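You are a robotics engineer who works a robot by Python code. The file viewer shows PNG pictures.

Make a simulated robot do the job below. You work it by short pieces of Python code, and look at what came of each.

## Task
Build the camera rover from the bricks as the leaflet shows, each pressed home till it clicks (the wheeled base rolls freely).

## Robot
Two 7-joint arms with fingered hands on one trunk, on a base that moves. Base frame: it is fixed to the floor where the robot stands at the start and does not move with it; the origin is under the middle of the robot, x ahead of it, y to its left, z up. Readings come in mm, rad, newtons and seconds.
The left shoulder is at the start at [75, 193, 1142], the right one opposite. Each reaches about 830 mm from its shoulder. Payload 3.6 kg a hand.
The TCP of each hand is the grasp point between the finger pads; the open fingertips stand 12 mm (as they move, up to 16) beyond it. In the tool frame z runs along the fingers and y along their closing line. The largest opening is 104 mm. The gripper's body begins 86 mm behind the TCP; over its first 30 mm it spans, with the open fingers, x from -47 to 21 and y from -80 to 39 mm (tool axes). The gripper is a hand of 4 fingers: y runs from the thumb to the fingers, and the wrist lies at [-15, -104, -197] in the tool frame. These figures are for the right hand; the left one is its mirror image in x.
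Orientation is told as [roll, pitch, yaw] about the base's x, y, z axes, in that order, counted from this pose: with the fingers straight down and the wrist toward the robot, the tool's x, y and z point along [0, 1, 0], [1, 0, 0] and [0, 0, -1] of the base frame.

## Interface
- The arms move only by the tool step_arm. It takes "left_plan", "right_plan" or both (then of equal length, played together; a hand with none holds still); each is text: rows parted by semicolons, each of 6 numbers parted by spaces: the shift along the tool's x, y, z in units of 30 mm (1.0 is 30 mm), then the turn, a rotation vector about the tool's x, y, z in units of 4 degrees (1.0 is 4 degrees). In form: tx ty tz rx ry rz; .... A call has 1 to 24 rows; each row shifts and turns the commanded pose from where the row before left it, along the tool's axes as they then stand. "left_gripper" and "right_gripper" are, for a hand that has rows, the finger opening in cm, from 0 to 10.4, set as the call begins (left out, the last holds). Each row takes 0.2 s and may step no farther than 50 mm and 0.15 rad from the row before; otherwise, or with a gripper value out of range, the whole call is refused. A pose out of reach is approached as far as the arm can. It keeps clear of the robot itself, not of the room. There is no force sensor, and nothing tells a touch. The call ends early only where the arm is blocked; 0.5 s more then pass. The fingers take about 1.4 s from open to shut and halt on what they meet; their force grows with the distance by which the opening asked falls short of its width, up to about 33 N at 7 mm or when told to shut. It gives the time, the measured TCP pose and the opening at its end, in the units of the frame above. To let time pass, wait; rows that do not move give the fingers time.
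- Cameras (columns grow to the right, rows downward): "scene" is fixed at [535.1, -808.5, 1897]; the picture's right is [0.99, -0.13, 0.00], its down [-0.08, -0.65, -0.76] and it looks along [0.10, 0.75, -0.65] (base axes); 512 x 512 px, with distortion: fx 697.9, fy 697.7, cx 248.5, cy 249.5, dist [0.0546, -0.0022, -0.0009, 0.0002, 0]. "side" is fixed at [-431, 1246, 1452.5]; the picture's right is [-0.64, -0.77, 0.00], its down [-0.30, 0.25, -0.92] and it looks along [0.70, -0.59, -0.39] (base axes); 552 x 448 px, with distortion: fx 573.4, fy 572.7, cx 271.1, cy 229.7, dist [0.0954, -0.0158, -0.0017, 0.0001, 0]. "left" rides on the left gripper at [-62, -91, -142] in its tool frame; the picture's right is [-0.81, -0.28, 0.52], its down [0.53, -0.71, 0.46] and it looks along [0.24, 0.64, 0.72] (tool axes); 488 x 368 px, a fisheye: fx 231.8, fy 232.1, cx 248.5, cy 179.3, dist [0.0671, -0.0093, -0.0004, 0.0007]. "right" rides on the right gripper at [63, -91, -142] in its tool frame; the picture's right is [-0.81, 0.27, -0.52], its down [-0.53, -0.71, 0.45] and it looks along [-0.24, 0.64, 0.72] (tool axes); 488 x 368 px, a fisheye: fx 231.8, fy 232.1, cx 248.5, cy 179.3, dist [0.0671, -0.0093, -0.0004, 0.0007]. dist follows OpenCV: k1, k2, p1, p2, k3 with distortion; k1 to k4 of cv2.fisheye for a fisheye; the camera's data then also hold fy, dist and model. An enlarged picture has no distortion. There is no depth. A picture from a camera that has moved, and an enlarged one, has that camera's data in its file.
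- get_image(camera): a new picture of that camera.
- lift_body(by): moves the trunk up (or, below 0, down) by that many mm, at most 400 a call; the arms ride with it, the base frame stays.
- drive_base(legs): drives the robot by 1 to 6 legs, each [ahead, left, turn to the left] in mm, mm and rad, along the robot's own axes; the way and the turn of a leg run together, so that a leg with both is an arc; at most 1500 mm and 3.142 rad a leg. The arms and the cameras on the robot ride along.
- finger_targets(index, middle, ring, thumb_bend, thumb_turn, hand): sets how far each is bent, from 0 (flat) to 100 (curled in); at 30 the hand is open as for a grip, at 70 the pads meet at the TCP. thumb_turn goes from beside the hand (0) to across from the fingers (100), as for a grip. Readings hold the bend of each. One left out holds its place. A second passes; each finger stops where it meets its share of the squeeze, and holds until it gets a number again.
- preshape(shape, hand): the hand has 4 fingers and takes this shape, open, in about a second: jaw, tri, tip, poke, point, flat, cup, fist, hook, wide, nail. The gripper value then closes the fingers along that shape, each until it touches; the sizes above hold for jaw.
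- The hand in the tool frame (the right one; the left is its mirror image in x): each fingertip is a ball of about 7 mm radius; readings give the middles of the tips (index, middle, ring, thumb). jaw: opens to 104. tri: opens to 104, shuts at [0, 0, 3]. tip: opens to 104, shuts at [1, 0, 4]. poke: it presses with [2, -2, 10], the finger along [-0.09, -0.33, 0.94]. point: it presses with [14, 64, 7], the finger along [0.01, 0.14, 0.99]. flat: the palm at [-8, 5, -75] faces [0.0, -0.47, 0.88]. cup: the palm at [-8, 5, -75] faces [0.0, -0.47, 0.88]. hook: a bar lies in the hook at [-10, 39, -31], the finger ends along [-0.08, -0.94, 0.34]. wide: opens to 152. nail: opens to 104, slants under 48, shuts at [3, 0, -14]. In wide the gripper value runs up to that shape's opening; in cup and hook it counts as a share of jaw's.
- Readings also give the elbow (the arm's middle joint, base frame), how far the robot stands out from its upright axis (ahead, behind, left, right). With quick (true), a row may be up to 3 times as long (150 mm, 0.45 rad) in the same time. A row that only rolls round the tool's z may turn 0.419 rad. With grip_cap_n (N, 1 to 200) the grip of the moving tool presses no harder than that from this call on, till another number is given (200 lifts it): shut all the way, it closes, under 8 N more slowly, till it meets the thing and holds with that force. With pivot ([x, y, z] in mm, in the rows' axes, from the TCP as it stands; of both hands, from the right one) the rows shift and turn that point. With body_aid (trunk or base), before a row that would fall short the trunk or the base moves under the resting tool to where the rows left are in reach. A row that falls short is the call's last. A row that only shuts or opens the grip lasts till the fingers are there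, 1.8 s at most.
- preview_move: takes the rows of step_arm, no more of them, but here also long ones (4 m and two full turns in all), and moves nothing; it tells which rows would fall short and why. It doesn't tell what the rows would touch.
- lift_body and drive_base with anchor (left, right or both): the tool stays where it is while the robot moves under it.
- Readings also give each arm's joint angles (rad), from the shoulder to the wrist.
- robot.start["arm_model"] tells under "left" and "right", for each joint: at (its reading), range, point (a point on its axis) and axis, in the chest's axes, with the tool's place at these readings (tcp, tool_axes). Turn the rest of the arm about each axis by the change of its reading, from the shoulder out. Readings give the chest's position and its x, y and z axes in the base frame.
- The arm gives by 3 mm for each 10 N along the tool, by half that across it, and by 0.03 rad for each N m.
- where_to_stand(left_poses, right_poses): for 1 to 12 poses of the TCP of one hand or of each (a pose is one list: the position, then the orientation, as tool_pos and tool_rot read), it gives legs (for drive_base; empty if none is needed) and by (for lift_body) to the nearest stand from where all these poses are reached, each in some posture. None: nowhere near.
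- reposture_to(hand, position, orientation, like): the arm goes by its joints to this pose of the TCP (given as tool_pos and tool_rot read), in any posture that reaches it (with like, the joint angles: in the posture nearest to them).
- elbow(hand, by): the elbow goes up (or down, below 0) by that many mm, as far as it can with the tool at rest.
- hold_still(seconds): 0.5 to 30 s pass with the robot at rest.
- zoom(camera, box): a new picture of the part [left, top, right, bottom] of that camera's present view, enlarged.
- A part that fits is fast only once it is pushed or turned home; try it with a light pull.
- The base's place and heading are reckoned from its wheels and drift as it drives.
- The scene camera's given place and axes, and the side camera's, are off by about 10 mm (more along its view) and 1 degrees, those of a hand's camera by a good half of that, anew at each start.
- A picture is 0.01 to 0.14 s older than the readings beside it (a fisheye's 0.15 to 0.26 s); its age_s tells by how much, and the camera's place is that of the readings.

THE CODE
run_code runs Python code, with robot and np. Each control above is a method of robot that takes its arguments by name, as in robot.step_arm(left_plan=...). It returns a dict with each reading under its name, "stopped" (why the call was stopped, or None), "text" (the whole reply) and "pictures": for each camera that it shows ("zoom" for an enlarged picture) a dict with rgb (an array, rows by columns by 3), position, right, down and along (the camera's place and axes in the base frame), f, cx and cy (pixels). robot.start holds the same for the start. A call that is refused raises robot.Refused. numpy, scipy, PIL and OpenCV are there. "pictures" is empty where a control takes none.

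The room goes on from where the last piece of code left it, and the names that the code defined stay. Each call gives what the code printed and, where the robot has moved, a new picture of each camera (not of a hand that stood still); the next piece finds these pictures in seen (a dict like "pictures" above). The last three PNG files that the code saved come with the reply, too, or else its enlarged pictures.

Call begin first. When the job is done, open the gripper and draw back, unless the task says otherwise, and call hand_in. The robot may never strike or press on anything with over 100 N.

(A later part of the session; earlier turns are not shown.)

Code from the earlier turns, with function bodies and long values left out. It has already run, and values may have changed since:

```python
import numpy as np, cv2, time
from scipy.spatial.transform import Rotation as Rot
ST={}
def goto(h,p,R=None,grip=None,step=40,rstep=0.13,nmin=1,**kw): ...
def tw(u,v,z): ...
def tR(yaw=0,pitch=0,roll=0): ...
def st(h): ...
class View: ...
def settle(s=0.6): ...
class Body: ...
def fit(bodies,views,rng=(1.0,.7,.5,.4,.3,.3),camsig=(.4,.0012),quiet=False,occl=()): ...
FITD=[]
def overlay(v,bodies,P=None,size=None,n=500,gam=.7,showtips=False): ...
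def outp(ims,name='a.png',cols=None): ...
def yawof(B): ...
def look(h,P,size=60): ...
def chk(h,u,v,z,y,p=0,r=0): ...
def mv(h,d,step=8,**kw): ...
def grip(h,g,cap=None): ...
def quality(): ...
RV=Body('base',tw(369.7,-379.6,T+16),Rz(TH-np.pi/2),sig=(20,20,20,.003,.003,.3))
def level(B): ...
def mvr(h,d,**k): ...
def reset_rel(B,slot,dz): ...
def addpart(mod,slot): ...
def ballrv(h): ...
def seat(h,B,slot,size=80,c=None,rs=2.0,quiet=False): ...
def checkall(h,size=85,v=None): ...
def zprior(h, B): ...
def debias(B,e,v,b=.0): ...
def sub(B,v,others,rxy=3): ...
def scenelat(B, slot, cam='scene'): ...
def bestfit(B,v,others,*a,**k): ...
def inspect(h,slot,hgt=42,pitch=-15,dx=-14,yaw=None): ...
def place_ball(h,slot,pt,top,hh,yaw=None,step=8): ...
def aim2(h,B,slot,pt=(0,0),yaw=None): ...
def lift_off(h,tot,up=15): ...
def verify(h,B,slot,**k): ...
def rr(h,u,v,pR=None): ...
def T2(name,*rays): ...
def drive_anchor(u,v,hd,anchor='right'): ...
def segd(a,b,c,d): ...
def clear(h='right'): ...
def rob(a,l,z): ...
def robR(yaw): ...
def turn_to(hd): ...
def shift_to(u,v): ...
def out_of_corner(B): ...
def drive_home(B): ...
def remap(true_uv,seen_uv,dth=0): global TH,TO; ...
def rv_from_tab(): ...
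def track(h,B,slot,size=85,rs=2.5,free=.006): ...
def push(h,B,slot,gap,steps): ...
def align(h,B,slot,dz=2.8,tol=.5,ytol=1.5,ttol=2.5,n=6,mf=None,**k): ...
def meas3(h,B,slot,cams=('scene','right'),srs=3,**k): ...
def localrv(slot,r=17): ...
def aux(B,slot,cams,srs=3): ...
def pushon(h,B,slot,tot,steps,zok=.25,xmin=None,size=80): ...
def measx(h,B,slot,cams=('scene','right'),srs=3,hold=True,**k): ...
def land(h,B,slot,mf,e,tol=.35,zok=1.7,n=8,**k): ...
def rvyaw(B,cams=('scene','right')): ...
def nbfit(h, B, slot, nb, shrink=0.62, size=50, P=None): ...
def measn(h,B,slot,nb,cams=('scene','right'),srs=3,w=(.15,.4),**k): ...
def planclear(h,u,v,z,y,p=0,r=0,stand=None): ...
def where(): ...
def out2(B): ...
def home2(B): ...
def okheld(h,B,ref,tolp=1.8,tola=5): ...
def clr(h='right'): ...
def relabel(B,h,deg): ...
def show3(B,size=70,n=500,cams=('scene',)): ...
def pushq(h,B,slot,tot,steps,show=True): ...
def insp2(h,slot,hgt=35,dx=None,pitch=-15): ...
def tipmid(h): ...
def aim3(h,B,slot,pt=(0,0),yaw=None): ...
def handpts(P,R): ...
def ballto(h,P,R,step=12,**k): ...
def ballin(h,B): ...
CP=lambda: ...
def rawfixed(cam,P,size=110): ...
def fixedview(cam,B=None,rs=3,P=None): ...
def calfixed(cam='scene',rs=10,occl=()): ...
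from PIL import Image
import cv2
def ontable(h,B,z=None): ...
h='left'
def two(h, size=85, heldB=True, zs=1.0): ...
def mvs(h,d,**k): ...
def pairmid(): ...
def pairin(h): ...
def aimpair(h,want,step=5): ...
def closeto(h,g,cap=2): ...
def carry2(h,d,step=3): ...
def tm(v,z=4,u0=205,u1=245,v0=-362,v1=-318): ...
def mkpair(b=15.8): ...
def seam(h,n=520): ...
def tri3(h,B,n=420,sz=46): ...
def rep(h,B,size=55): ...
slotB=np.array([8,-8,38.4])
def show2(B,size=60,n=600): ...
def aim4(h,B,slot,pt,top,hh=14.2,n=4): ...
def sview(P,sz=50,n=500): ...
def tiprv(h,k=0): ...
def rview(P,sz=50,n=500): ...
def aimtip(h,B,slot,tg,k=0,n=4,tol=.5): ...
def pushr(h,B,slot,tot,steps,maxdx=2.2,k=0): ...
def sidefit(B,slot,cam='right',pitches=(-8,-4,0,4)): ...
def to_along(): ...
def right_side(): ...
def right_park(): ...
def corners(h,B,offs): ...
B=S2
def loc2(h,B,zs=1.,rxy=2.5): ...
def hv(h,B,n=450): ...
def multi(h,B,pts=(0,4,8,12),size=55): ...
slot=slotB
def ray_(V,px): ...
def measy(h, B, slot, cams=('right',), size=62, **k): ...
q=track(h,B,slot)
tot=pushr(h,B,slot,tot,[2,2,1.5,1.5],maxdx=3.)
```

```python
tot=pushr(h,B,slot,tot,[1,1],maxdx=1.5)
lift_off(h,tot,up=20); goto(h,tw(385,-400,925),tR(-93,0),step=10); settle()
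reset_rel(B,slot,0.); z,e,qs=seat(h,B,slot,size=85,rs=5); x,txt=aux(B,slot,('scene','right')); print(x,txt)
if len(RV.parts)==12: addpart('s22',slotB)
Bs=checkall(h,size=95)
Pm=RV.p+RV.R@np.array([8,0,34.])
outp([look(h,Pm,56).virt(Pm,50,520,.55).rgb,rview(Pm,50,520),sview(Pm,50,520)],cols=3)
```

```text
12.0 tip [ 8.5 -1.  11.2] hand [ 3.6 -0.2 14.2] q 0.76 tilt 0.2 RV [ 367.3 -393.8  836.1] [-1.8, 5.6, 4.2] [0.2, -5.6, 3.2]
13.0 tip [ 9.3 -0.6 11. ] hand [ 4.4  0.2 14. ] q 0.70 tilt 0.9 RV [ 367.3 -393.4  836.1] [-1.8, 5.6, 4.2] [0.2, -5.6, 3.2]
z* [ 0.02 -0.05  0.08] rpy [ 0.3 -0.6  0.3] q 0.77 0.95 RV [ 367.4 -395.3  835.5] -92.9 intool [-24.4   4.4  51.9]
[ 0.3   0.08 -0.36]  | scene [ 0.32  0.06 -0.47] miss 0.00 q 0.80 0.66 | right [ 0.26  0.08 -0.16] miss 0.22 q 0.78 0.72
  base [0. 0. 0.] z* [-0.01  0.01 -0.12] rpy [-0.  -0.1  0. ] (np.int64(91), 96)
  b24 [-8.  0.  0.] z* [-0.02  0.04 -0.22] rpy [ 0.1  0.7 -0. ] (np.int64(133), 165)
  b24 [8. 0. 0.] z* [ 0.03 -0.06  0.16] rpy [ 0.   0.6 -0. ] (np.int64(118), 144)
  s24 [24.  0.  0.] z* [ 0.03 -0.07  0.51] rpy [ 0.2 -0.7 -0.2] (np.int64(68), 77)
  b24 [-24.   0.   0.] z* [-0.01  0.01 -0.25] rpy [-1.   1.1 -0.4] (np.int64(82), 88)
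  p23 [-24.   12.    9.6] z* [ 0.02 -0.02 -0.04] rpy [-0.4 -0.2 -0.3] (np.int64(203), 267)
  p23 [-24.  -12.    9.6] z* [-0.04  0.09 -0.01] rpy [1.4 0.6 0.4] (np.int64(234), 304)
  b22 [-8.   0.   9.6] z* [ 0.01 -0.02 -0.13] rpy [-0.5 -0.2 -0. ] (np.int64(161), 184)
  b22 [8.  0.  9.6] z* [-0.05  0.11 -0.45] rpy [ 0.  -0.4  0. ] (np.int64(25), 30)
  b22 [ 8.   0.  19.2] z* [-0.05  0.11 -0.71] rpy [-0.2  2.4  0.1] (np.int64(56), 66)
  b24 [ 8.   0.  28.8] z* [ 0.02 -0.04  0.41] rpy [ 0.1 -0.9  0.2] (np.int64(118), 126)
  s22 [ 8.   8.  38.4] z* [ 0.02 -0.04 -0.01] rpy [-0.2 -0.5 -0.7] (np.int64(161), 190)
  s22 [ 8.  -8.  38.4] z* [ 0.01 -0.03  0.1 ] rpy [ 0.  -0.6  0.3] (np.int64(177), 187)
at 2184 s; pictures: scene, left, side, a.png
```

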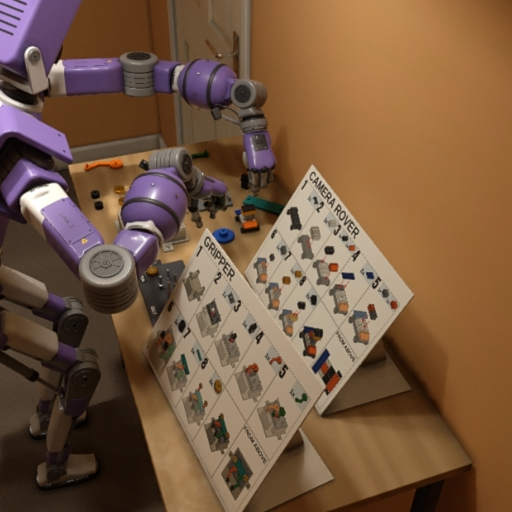

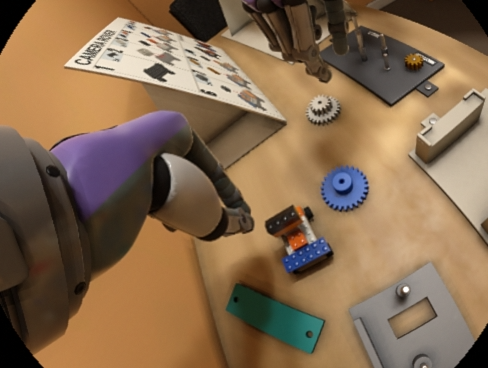

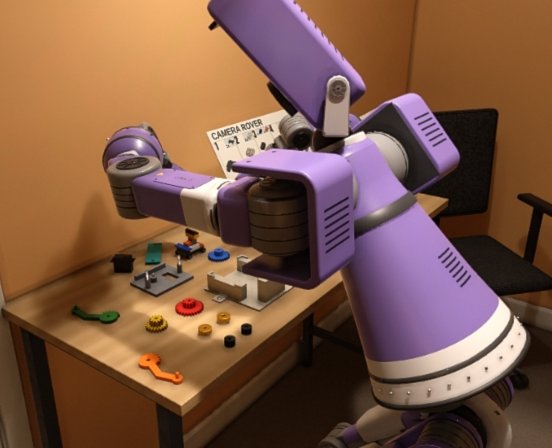

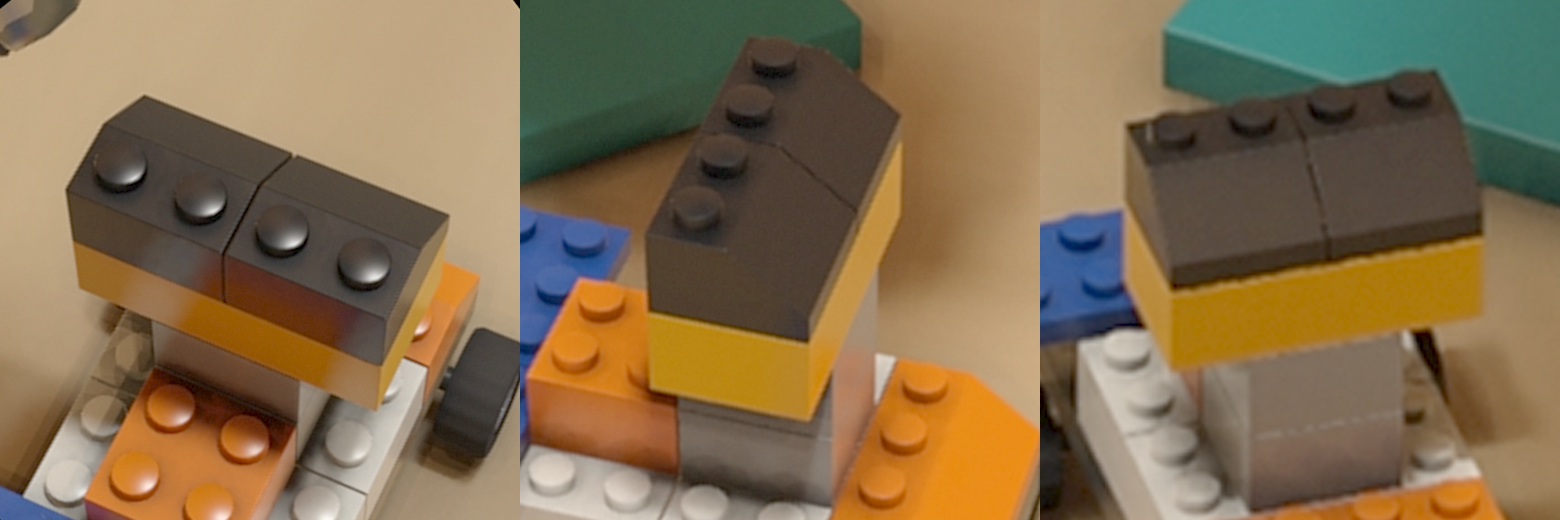

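```python
VS=[]
def grab(cam,size=105,rs=5):
    level(RV); P=RV.p+[0,0,20]; v=look(cam,P,size); X=Body(RV.parts,RV.p,RV.R,(20,20,3,.02,.02,.3)); q=bestfit(X,v,[],rxy=rs,ryaw=3); X.sig=np.array([20,20,5,.03,.03,.3]); fit([X],[v],rng=(.5,.4,.3,.3),quiet=True)
    w=View(v.rgb,X.R.T@(v.pos-X.p),X.R.T@v.C,v.f,v.cx,v.cy,v.h); w.caps=[(X.R.T@(a-X.p),X.R.T@(b-X.p),r) for a,b,r in getattr(v,'caps',[])]; w.P=np.array([0,0,20.]); w.size=size
    d=w.pos-[0,0,25]; print(cam,'q %.2f'%quality(),'dir',(d/np.linalg.norm(d)).round(2),'dist %.0f'%np.linalg.norm(d)); VS.append(w); return w
grab('left'); grab('right')
chk('left',410,-390,905,-93,-28)
goto(h,tw(410,-392,925),tR(-93,-14),step=10,rstep=.08); goto(h,tw(412,-385,905),tR(-93,-28),step=10,rstep=.08); settle(); st(h); grab('left')
Pm=RV.p+RV.R@np.array([0,0,22.]); a=look(h,Pm,80).virt(Pm,72,800,.55).rgb
goto(h,tw(400,-390,935),tR(-90,-5),step=12,rstep=.1); right_park()
goto(h,tw(380,-392,938),tR(-48),step=15,rstep=.1); goto(h,tw(380,-385,935),tR(-10),step=15,rstep=.1)
for (yw,pt,P) in [(-15,-20,(385,-378,915)),(15,-28,(398,-370,908))]:
    goto(h,tw(*P),tR(yw,pt),step=10,rstep=.08); settle(); grab('left')
b=look(h,Pm,84).virt(Pm,76,800,.55).rgb; outp([a,b])
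```

```text
left q 0.77 dir [-0.4  -0.2   0.89] dist 232
right q 0.74 dir [ 0.25 -0.71  0.66] dist 335
left (410, -390, 905, -93, -28, 0) err 0.0 q [ 1.75  0.15 -1.16  0.8   2.16 -1.1  -1.33] marg 0.55 elb [ 179.  -71. 1043.] | every row is in reach
left tab [ 411.51 -385.09  905.6 ] ypr [-92.54 -28.02  -0.46] open 0.1 elb [ 178.7   -72.49 1043.2 ] q [1.756, 0.148, -1.164, 0.773, 2.173, -1.117, -1.346]
left q 0.78 dir [-0.79 -0.1   0.6 ] dist 208
  clear: upper 202 fore 191 hand 157 cam 286 | elbow [ -36. -779. 1148.] wrist [  95. -617. 1348.]
left q 0.82 dir [ 0.06 -0.65  0.76] dist 207
left q 0.82 dir [ 0.47 -0.53  0.71] dist 177
at 2200 s; pictures: scene, right, left, side, a.png
```

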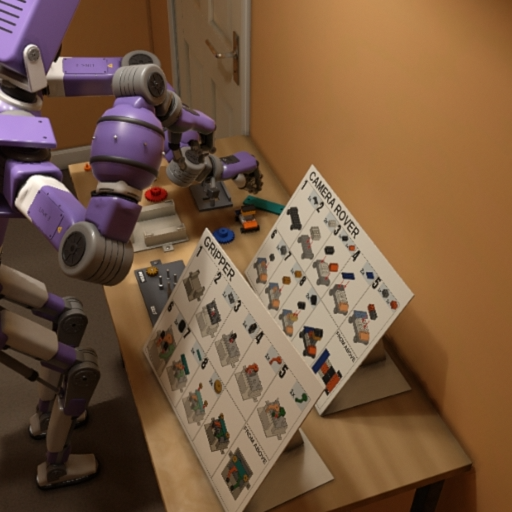

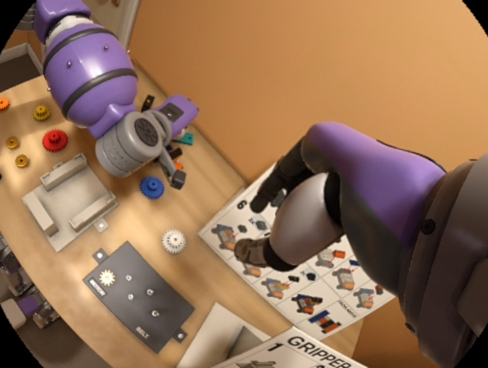

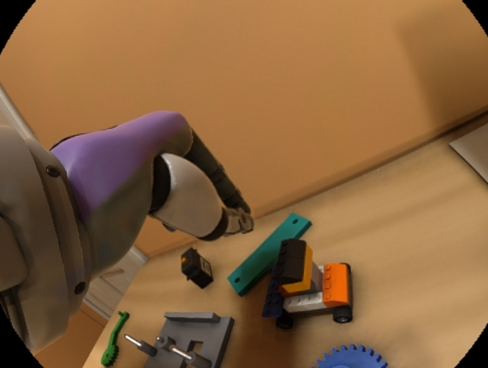

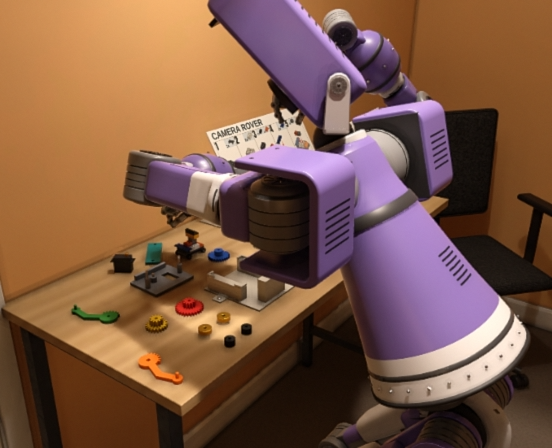

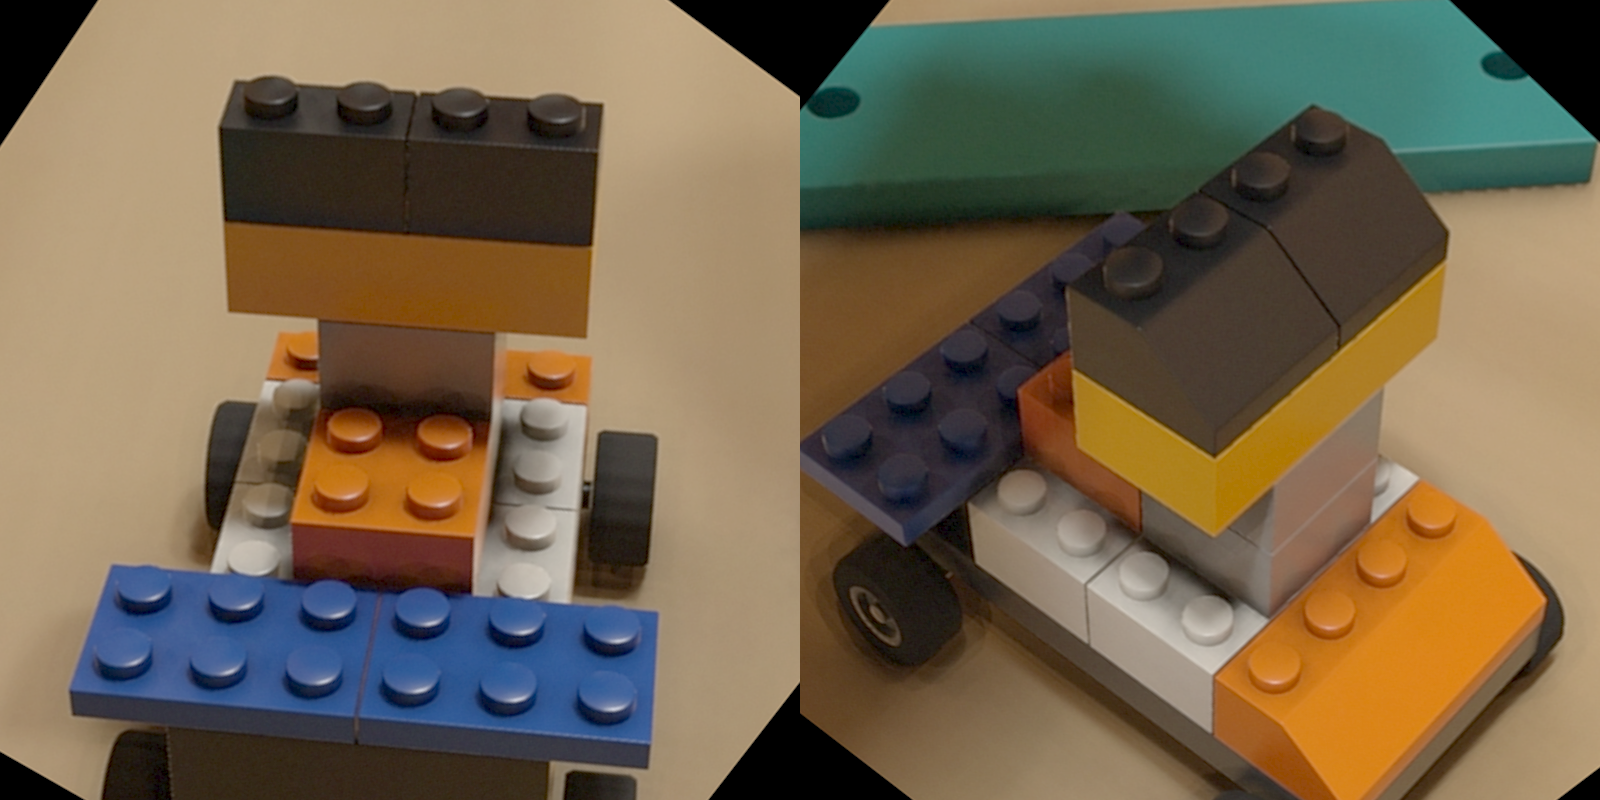

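```python
def bundle(VS):
    Bs=[Body(m,o,np.eye(3),(1,1,1,.04,.04,.04) if i else (.01,.01,.01,1e-4,1e-4,1e-4)) for i,(m,o) in enumerate(RV.parts)]
    for v in VS: v.sig=(1.,.005)
    fit(Bs,VS,rng=(.5,.35,.3),quiet=True)
    for i,(Bx,(m,o)) in enumerate(zip(Bs,RV.parts)):
        n=sum((abs(e)<1).sum() for d,e in FITD if d[1] is Bx); print(i,m,o,'d',(Bx.p-o).round(2),'rpy',np.degrees(Rot.from_matrix(Bx.R).as_euler('xyz')).round(1),n)
    return Bs
Bs=bundle(VS)
def gaps(Bs,i,j,pts):
    # gap between the underside of i and the top of j at the given rover xy points
    out=[]
    for x,y in pts:
        a=Bs[i].p+Bs[i].R@np.array([x-RV.parts[i][1][0],y-RV.parts[i][1][1],0]); b=Bs[j].p+Bs[j].R@np.array([x-RV.parts[j][1][0],y-RV.parts[j][1][1],RV.parts[i][1][2]-RV.parts[j][1][2]]); out.append(round(a[2]-b[2],2))
    return out
print('A',gaps(Bs,11,10,[(0,0),(16,0),(0,16),(16,16)]),'B',gaps(Bs,12,10,[(0,0),(16,0),(0,-16),(16,-16)]),'Y',gaps(Bs,10,9,[(0,-8),(16,-8),(0,8),(16,8)]))
ims=[]
for o in [(15.9,-15.9,38.4),(15.9,0,38.4),(15.9,15.9,38.4),(0.1,-15.9,38.4),(15.9,-7.9,19.2),(15.9,7.9,25)]:
    P_=RV.p+RV.R@np.array(o); ims.append(look(h,P_,30).virt(P_,11,450,.45).rgb)
outp(ims,cols=3)
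```

```text
0 base [0. 0. 0.] d [-0. -0. -0.] rpy [ 0.  0. -0.] 335
1 b24 [-8.  0.  0.] d [ 0.08  0.07 -0.16] rpy [ 0.2  0.2 -0.1] 508
2 b24 [8. 0. 0.] d [ 0.38  0.09 -0.05] rpy [ 0.4 -0.4  0.1] 566
3 s24 [24.  0.  0.] d [ 0.26  0.12 -0.03] rpy [ 0.3 -0.3  0. ] 871
4 b24 [-24.   0.   0.] d [-0.03  0.16 -0.11] rpy [0.3 1.1 0.5] 155
5 p23 [-24.   12.    9.6] d [ 0.04  0.2  -0.1 ] rpy [ 0.2 -0.2 -0.1] 875
6 p23 [-24.  -12.    9.6] d [ 0.09  0.03 -0.17] rpy [ 0.1 -0.3  0. ] 1146
7 b22 [-8.   0.   9.6] d [-0.01  0.14 -0.03] rpy [ 0.2 -0.   0.2] 700
8 b22 [8.  0.  9.6] d [ 0.44  0.24 -0.43] rpy [ 0.4 -2.5  0.4] 184
9 b22 [ 8.   0.  19.2] d [0.12 0.19 0.32] rpy [ 0.4 -0.2  0.3] 177
10 b24 [ 8.   0.  28.8] d [0.2  0.12 0.29] rpy [ 0.1 -0.4  0.3] 625
11 s22 [ 8.   8.  38.4] d [0.09 0.11 0.1 ] rpy [ 0.4 -0.1 -0.1] 667
12 s22 [ 8.  -8.  38.4] d [0.17 0.1  0.08] rpy [ 0.3 -0.2  0.5] 827
A [np.float64(-0.19), np.float64(-0.3), np.float64(-0.11), np.float64(-0.21)] B [np.float64(-0.14), np.float64(-0.21), np.float64(-0.18), np.float64(-0.25)] Y [np.float64(-0.03), np.float64(0.05), np.float64(-0.12), np.float64(-0.04)]
at 2200 s; pictures: a.png
```

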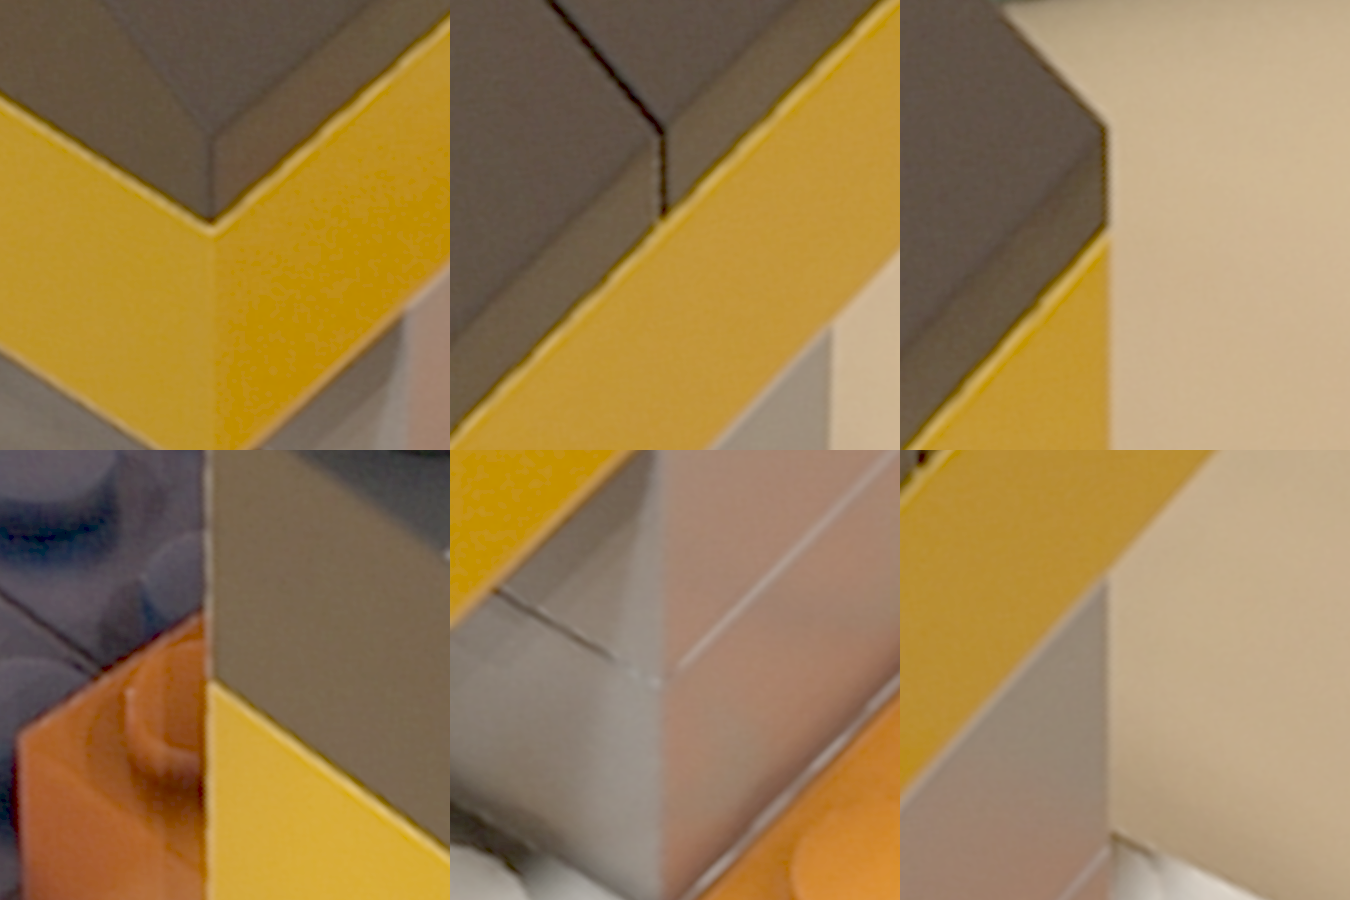

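```python
RV.parts.pop(); reset_rel(B,slotB,0.); slotC=np.array([8,0,38.4])
goto(h,tw(385,-385,930),tR(5,-12),step=10,rstep=.1); goto(h,tw(368,-398,925),tR(yawof(RV)+90),step=10,rstep=.1); settle(); q=track(h,B,slotC,rs=5); print(q)
b=aim4(h,B,slotC,(-2.4,.6),38.4+9.6)
outp([overlay(LV,[RV,B],n=500,gam=.55,showtips=True),sview(RV.p+RV.R@np.array([8,0,46.]))])
```

```text
0.7681231380337636
pair [-2.   0.4 15. ] q 0.74 [-0.6, 4.8, 4.3] [0.0, -5.3, 3.1]
at 2206 s; pictures: scene, left, side, a.png
```

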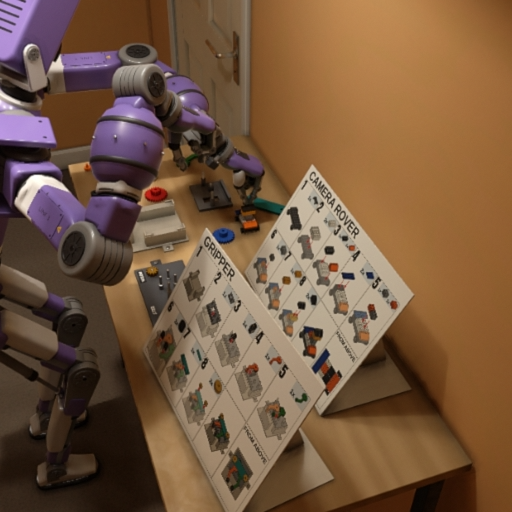

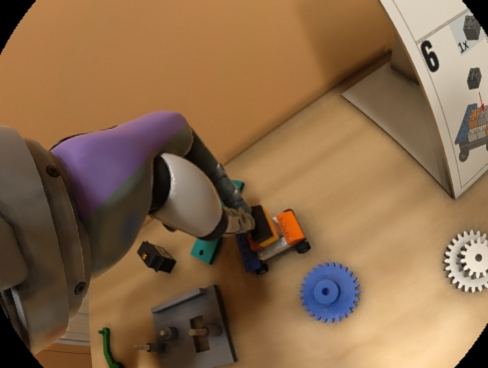

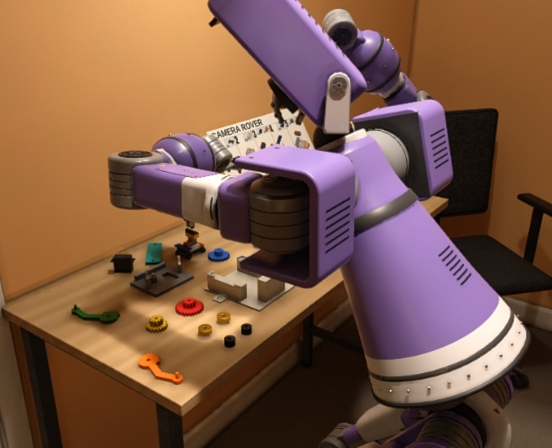

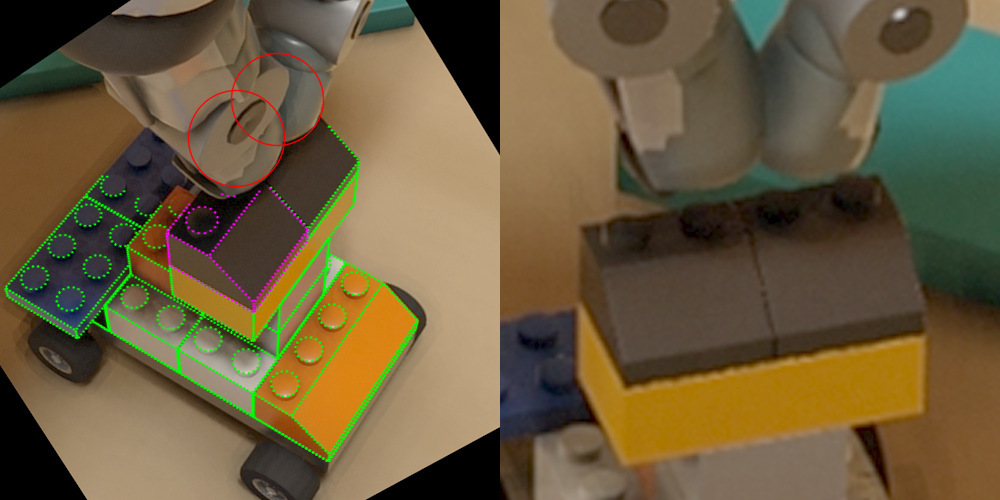

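```python
mvr(h,(-1.,-.4,-2.2)); q=track(h,B,slotC); print((ballrv(h)-slotC).round(1))
mv(h,(0,0,-2),step=1.5); q=track(h,B,slotC); print((ballrv(h)-slotC).round(1))
tot=pushq(h,B,slotC,0,[2.5,2.5,2.5,2.5])
```

```text
[-2.7  0.3 21.5]
[-2.7  0.1 21.1]
2.5 ball [-2.8  0.5 18.2] q 0.74 tilt 0.1 [-0.6, 4.8, 4.3] [0.0, -5.3, 3.1]
5.0 ball [-2.8  0.5 18.1] q 0.74 tilt 0.1 [-0.6, 4.8, 4.3] [0.0, -5.3, 3.1]
7.5 ball [-2.8  0.5 18.1] q 0.74 tilt 0.1 [-0.6, 4.8, 4.3] [0.0, -5.3, 3.1]
10.0 ball [-2.8  0.5 18.1] q 0.75 tilt 0.2 [-0.6, 4.8, 4.3] [0.0, -5.3, 3.1]
at 2214 s; pictures: scene, left, side, a.png
```

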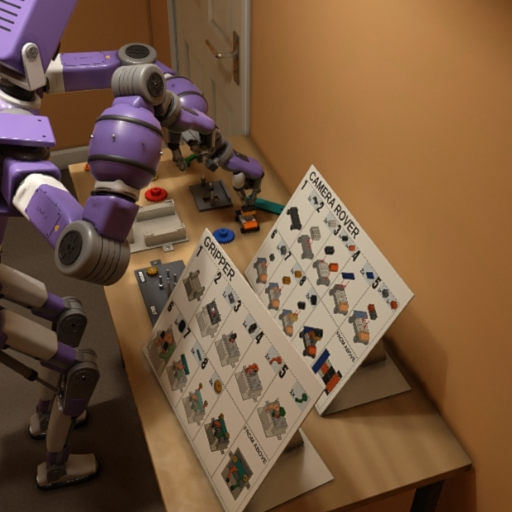

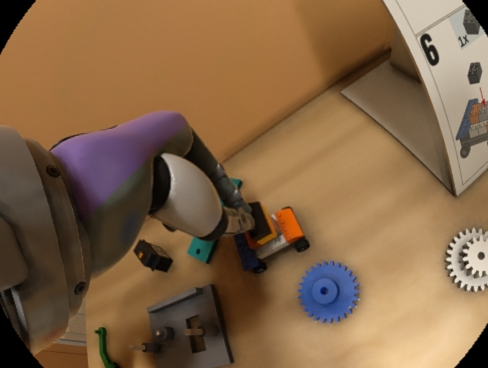

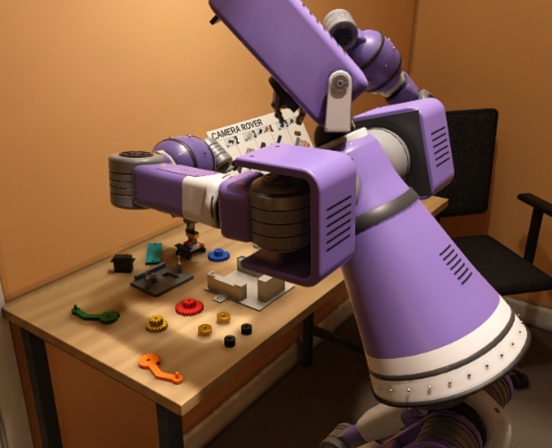

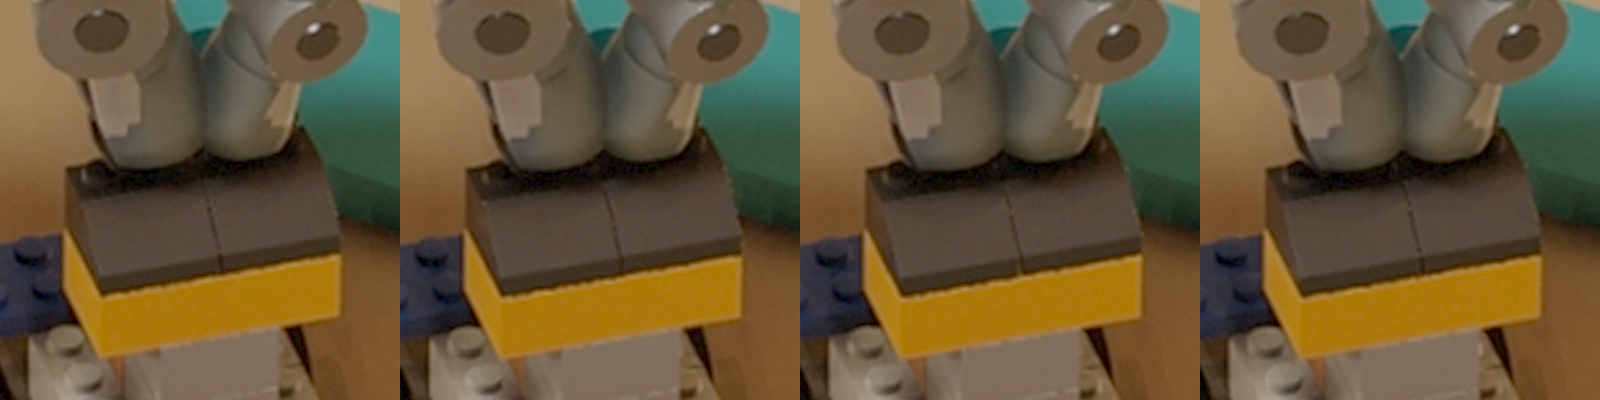

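```python
lift_off(h,tot,up=22); addpart('s22',slotB); VS=[]
goto(h,tw(378,-385,935),tR(-8,-5),step=12,rstep=.1)
for (yw,pt,P) in [(15,-28,(398,-370,910)),(-15,-20,(385,-378,917))]:
    goto(h,tw(*P),tR(yw,pt),step=10,rstep=.08); settle(); grab('left')
    if yw==15: Pm=RV.p+RV.R@np.array([0,0,20.]); b=look(h,Pm,100).virt(Pm,92,750,.55).rgb
goto(h,tw(385,-392,940),tR(-50,-5),step=15,rstep=.1); goto(h,tw(400,-392,935),tR(-92,-8),step=15,rstep=.1); settle(); grab('left')
goto(h,tw(412,-385,908),tR(-93,-28),step=10,rstep=.08); settle(); grab('left'); a=look(h,Pm,100).virt(Pm,92,750,.55).rgb
Bs=bundle(VS); print('A',np.round(gaps(Bs,11,10,[(0,0),(16,0),(0,16),(16,16)]),2),'B',np.round(gaps(Bs,12,10,[(0,0),(16,0),(0,-16),(16,-16)]),2),'Y',np.round(gaps(Bs,10,9,[(0,-8),(16,-8),(0,8),(16,8)]),2))
print(RV.desc()); outp([a,b])
```

```text
left q 0.80 dir [ 0.45 -0.53  0.72] dist 179
left q 0.84 dir [ 0.08 -0.65  0.76] dist 206
left q 0.76 dir [-0.51 -0.14  0.85] dist 237
left q 0.75 dir [-0.78 -0.1   0.62] dist 209
0 base [0. 0. 0.] d [ 0. -0. -0.] rpy [ 0.  0. -0.] 240
1 b24 [-8.  0.  0.] d [-0.07  0.06 -0.08] rpy [0.2 0.3 0. ] 452
2 b24 [8. 0. 0.] d [ 0.17  0.03 -0.01] rpy [ 0.2 -0.1  0.3] 580
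3 s24 [24.  0.  0.] d [0.06 0.13 0.01] rpy [ 0.5 -0.2  0.2] 681
4 b24 [-24.   0.   0.] d [-0.2   0.25 -0.09] rpy [0.7 1.2 0.5] 127
5 p23 [-24.   12.    9.6] d [-0.04  0.17 -0.07] rpy [-0.2 -0.2 -0.3] 732
6 p23 [-24.  -12.    9.6] d [-0.06  0.03 -0.12] rpy [ 0.2 -0.1  0. ] 937
7 b22 [-8.   0.   9.6] d [-0.14  0.15 -0.02] rpy [0.2 0.1 0.2] 573
8 b22 [8.  0.  9.6] d [ 0.13  0.15 -0.02] rpy [-0.9 -1.6  0.5] 187
9 b22 [ 8.   0.  19.2] d [-0.05  0.2   0.46] rpy [ 0.5 -0.3  0.4] 141
10 b24 [ 8.   0.  28.8] d [-0.    0.11  0.34] rpy [ 0.1 -0.2  0.4] 429
11 s22 [ 8.   8.  38.4] d [0.01 0.03 0.14] rpy [ 0.1 -0.4 -0.2] 535
12 s22 [ 8.  -8.  38.4] d [0.08 0.11 0.08] rpy [ 0.5 -0.3  0.4] 635
A [-0.23 -0.2  -0.23 -0.2 ] B [-0.2  -0.17 -0.31 -0.28] Y [-0.06 -0.07 -0.17 -0.18]
tab [ 367.6  -395.76  835.54] yaw -92.90 pitch 0.00 roll 0.00
at 2231 s; pictures: scene, left, side, a.png
```

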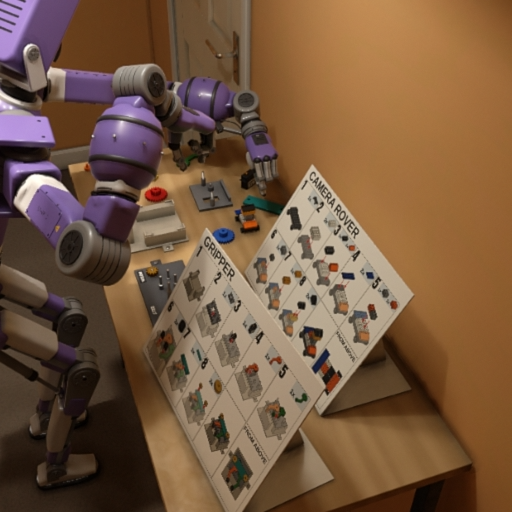

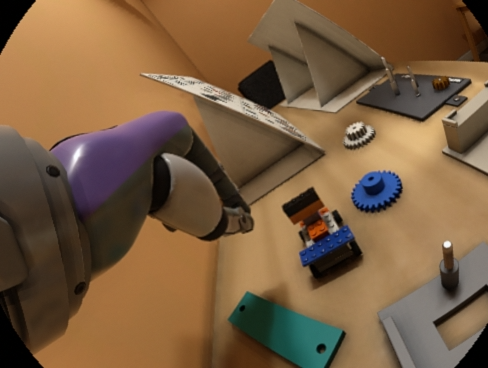

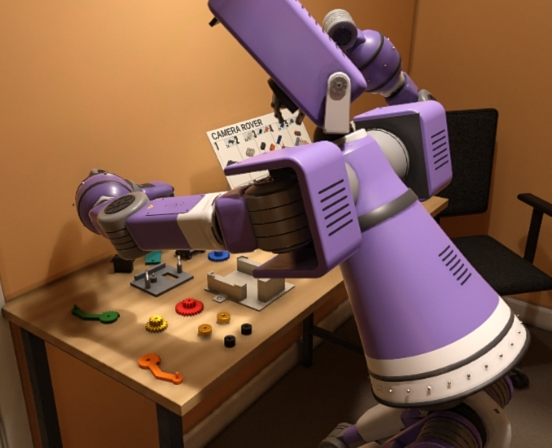

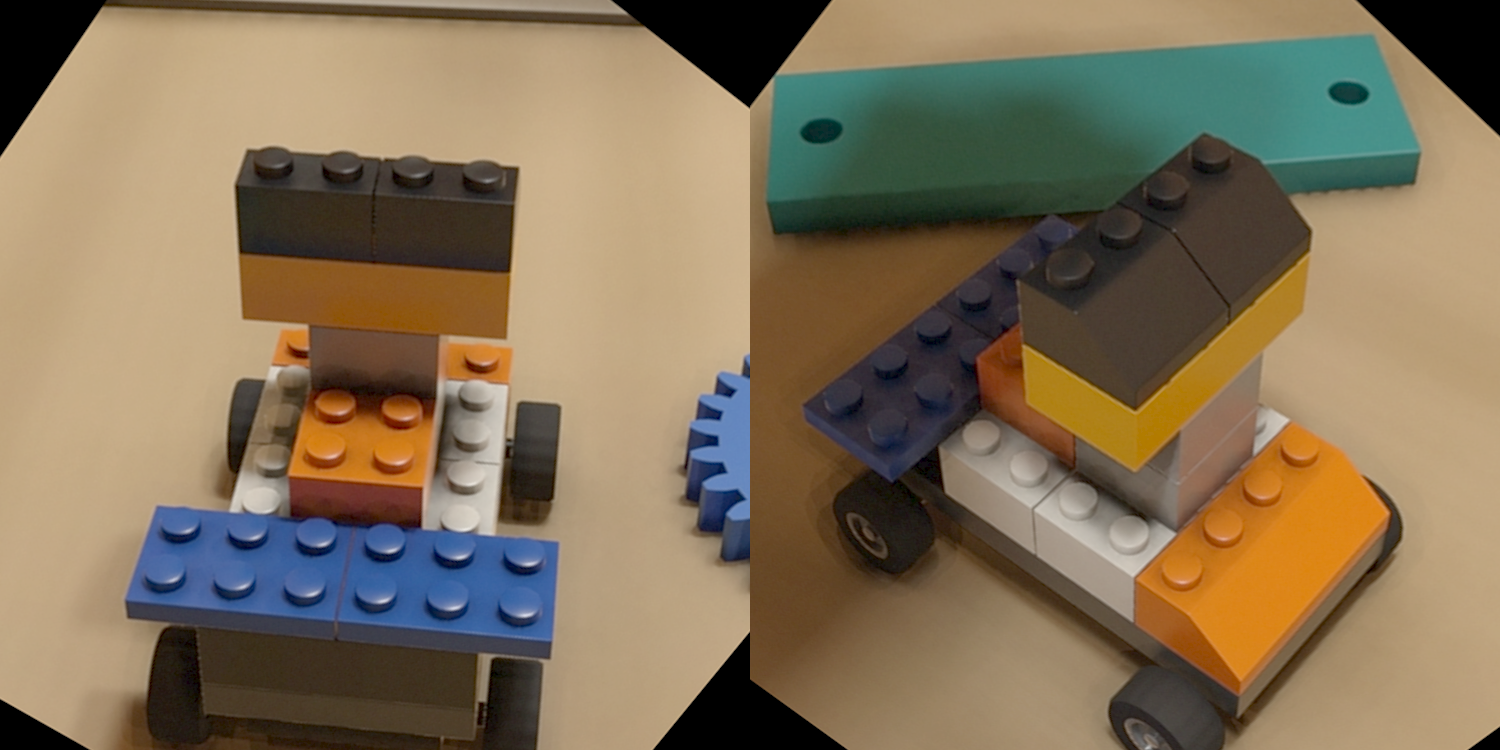

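```python
goto(h,tw(400,-380,950),tR(-88,-8),step=12,rstep=.1); goto(h,tw(330,-250,1020),tR(-45),step=20,rstep=.1); goto(h,rob(450,200,1080),robR(0),step=25,rstep=.1,grip=60); settle(); st(h)
def leaf(P,sz,n=600):
    v=look('right',P,sz*1.25); return v.virt(P,sz,n,.8).rgb
ims=[leaf(tw(335,-800,890),110),leaf(tw(335,-925,890),130)]
Pm=RV.p+RV.R@np.array([0,0,20.]); ims.append(look('right',Pm,120).virt(Pm,100,600,.7).rgb); outp(ims,cols=3)
s0=robot.start['pictures']['scene']['rgb']; s1=robot.get_image(camera='scene')['pictures']['scene']['rgb']
Image.fromarray(np.hstack([cv2.resize(s,(800,800),interpolation=cv2.INTER_CUBIC) for s in(s0,s1)])).save('b.png')
```

```text
left tab [ 252.49  -83.51 1079.3 ] ypr [-0.18  0.11  0.17] open 60.5 elb [   9.46  179.53 1220.6 ] q [2.618, 1.148, -1.649, 2.292, 1.412, -1.463, 1.148]
at 2237 s; pictures: scene, left, side, a.png, b.png
```

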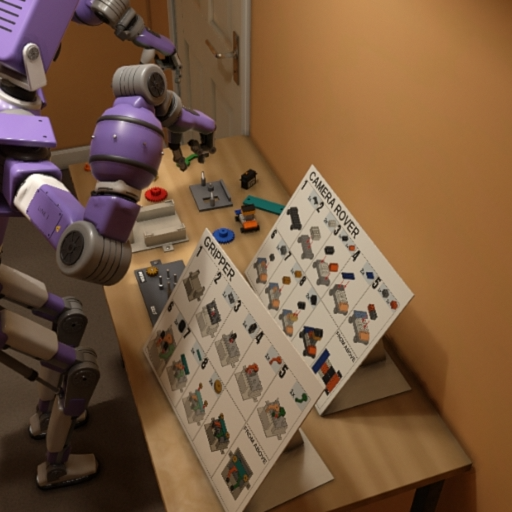

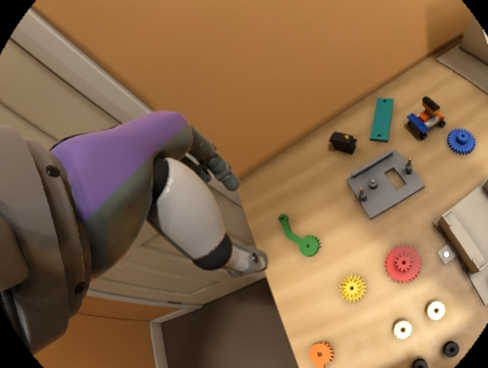

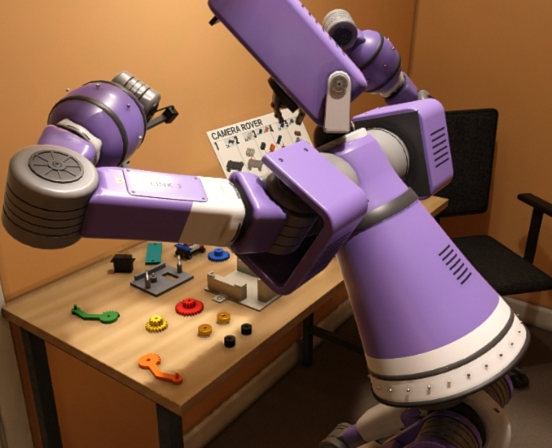

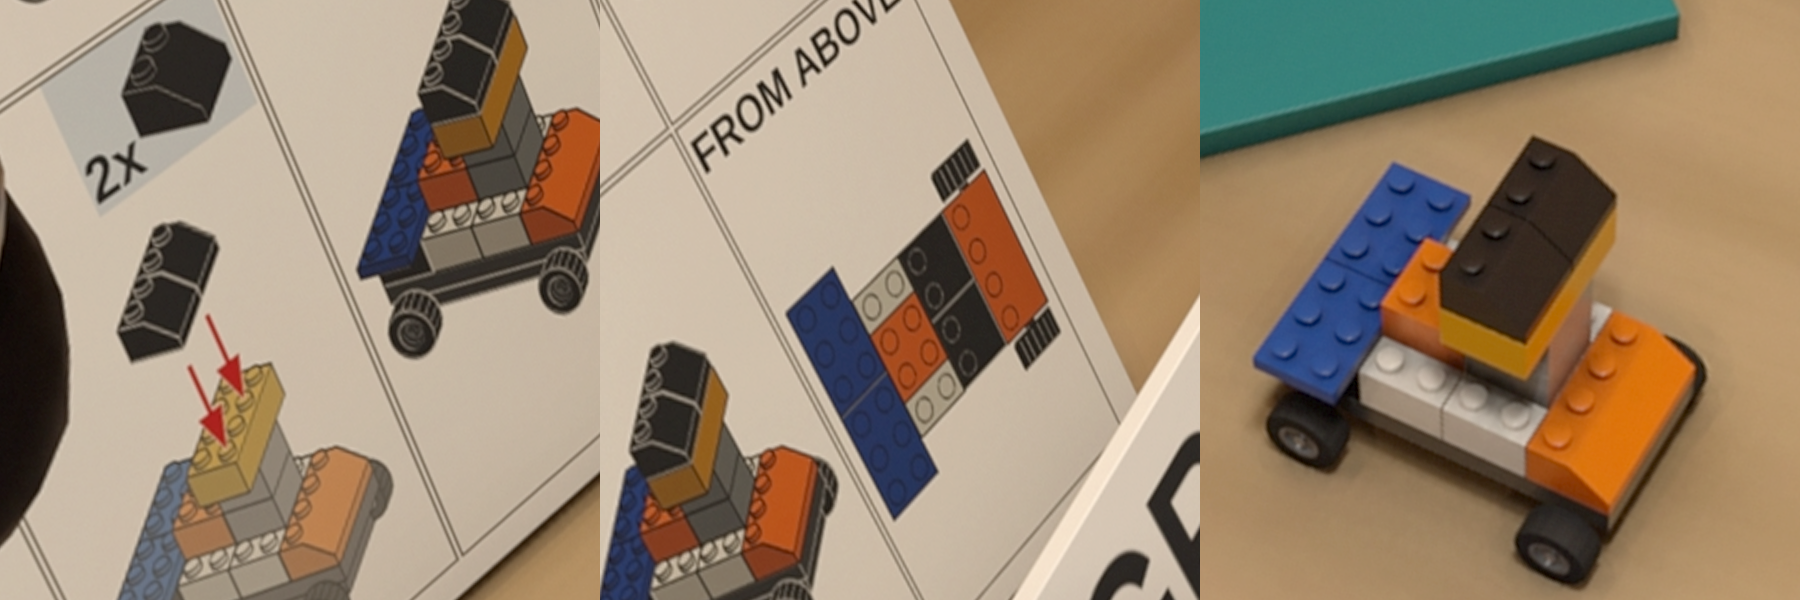

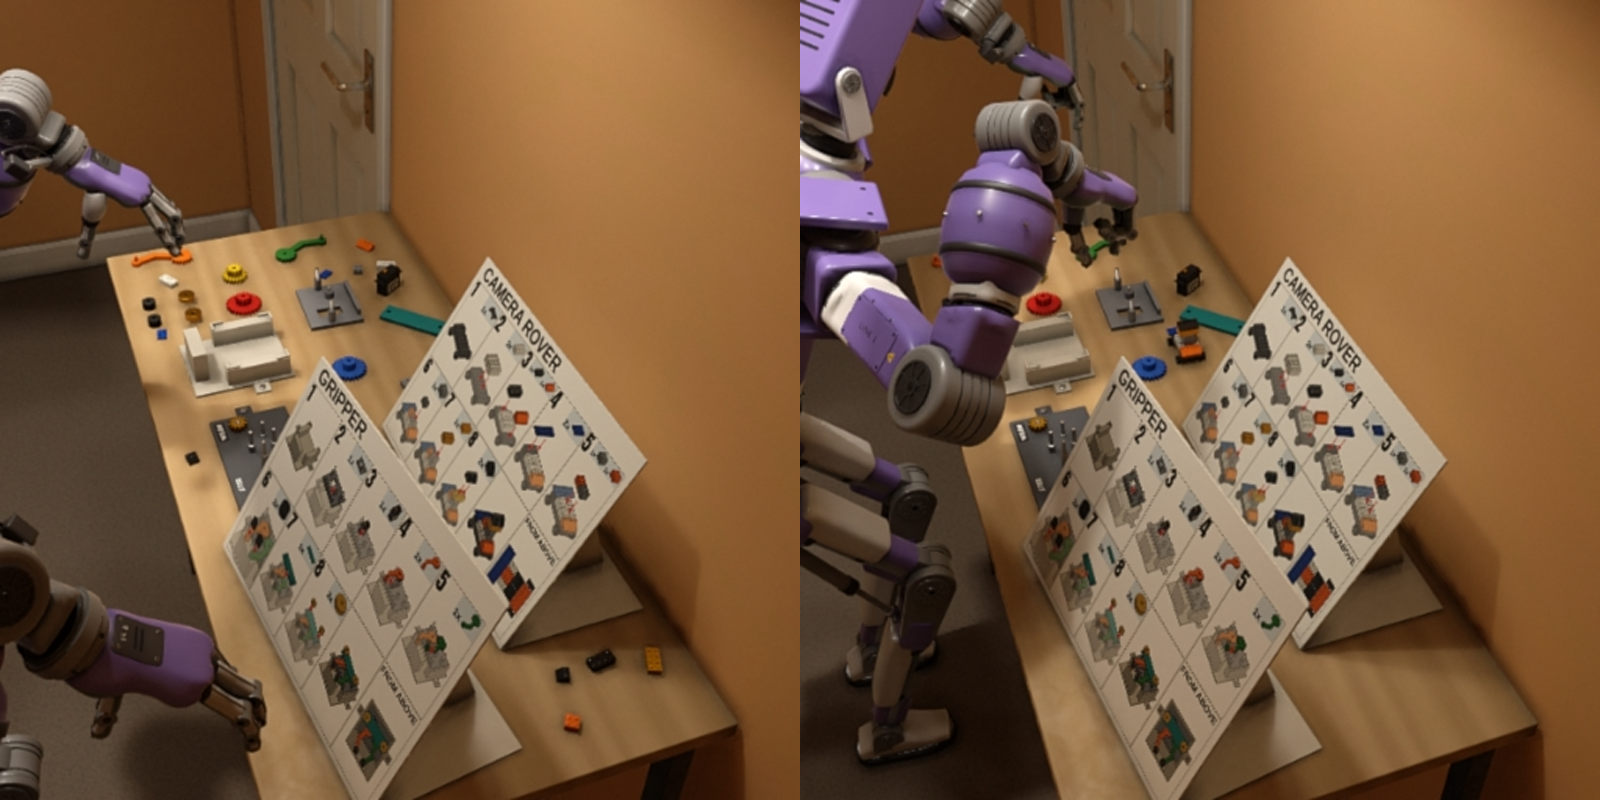

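```python
grip('right',60); shift_to(-440,-286); print(ST['last']['stopped']); settle(1.5); st('left'); st('right')
s0=robot.start['pictures']['side']['rgb']; s1=robot.get_image(camera='side')['pictures']['side']['rgb']
Image.fromarray(np.hstack([cv2.resize(s[180:420,0:460],(920,480),interpolation=cv2.INTER_CUBIC) for s in(s0,s1)])).save('a.png')
s0=robot.start['pictures']['scene']['rgb']; s1=robot.get_image(camera='scene')['pictures']['scene']['rgb']
Image.fromarray(np.hstack([cv2.resize(s[120:330,60:310],(875,735),interpolation=cv2.INTER_CUBIC) for s in(s0,s1)])).save('b.png')
Image.fromarray(sview(RV.p+[0,0,18],100,600)).save('c.png')
```

```text
opening 59.5 tips [0.6, 36.5, 4.2] [0.1, -37.8, 3.1]
robot [-438. -284.    0.] 0.6
None
left tab [   9.72  -81.97 1079.4 ] ypr [0.5  0.23 0.11] open 60.5 elb [-227.75  177.55 1219.5 ] q [2.618, 1.145, -1.649, 2.292, 1.41, -1.466, 1.159]
right tab [ -51.25 -569.84 1150.7 ] ypr [18.15 -0.17  0.06] open 59.6 elb [-278.36 -780.17 1148.3 ] q [1.815, 1.367, -0.435, 2.194, 1.719, -1.737, 0.515]
at 2242 s; pictures: scene, right, left, side, a.png, b.png, c.png
```

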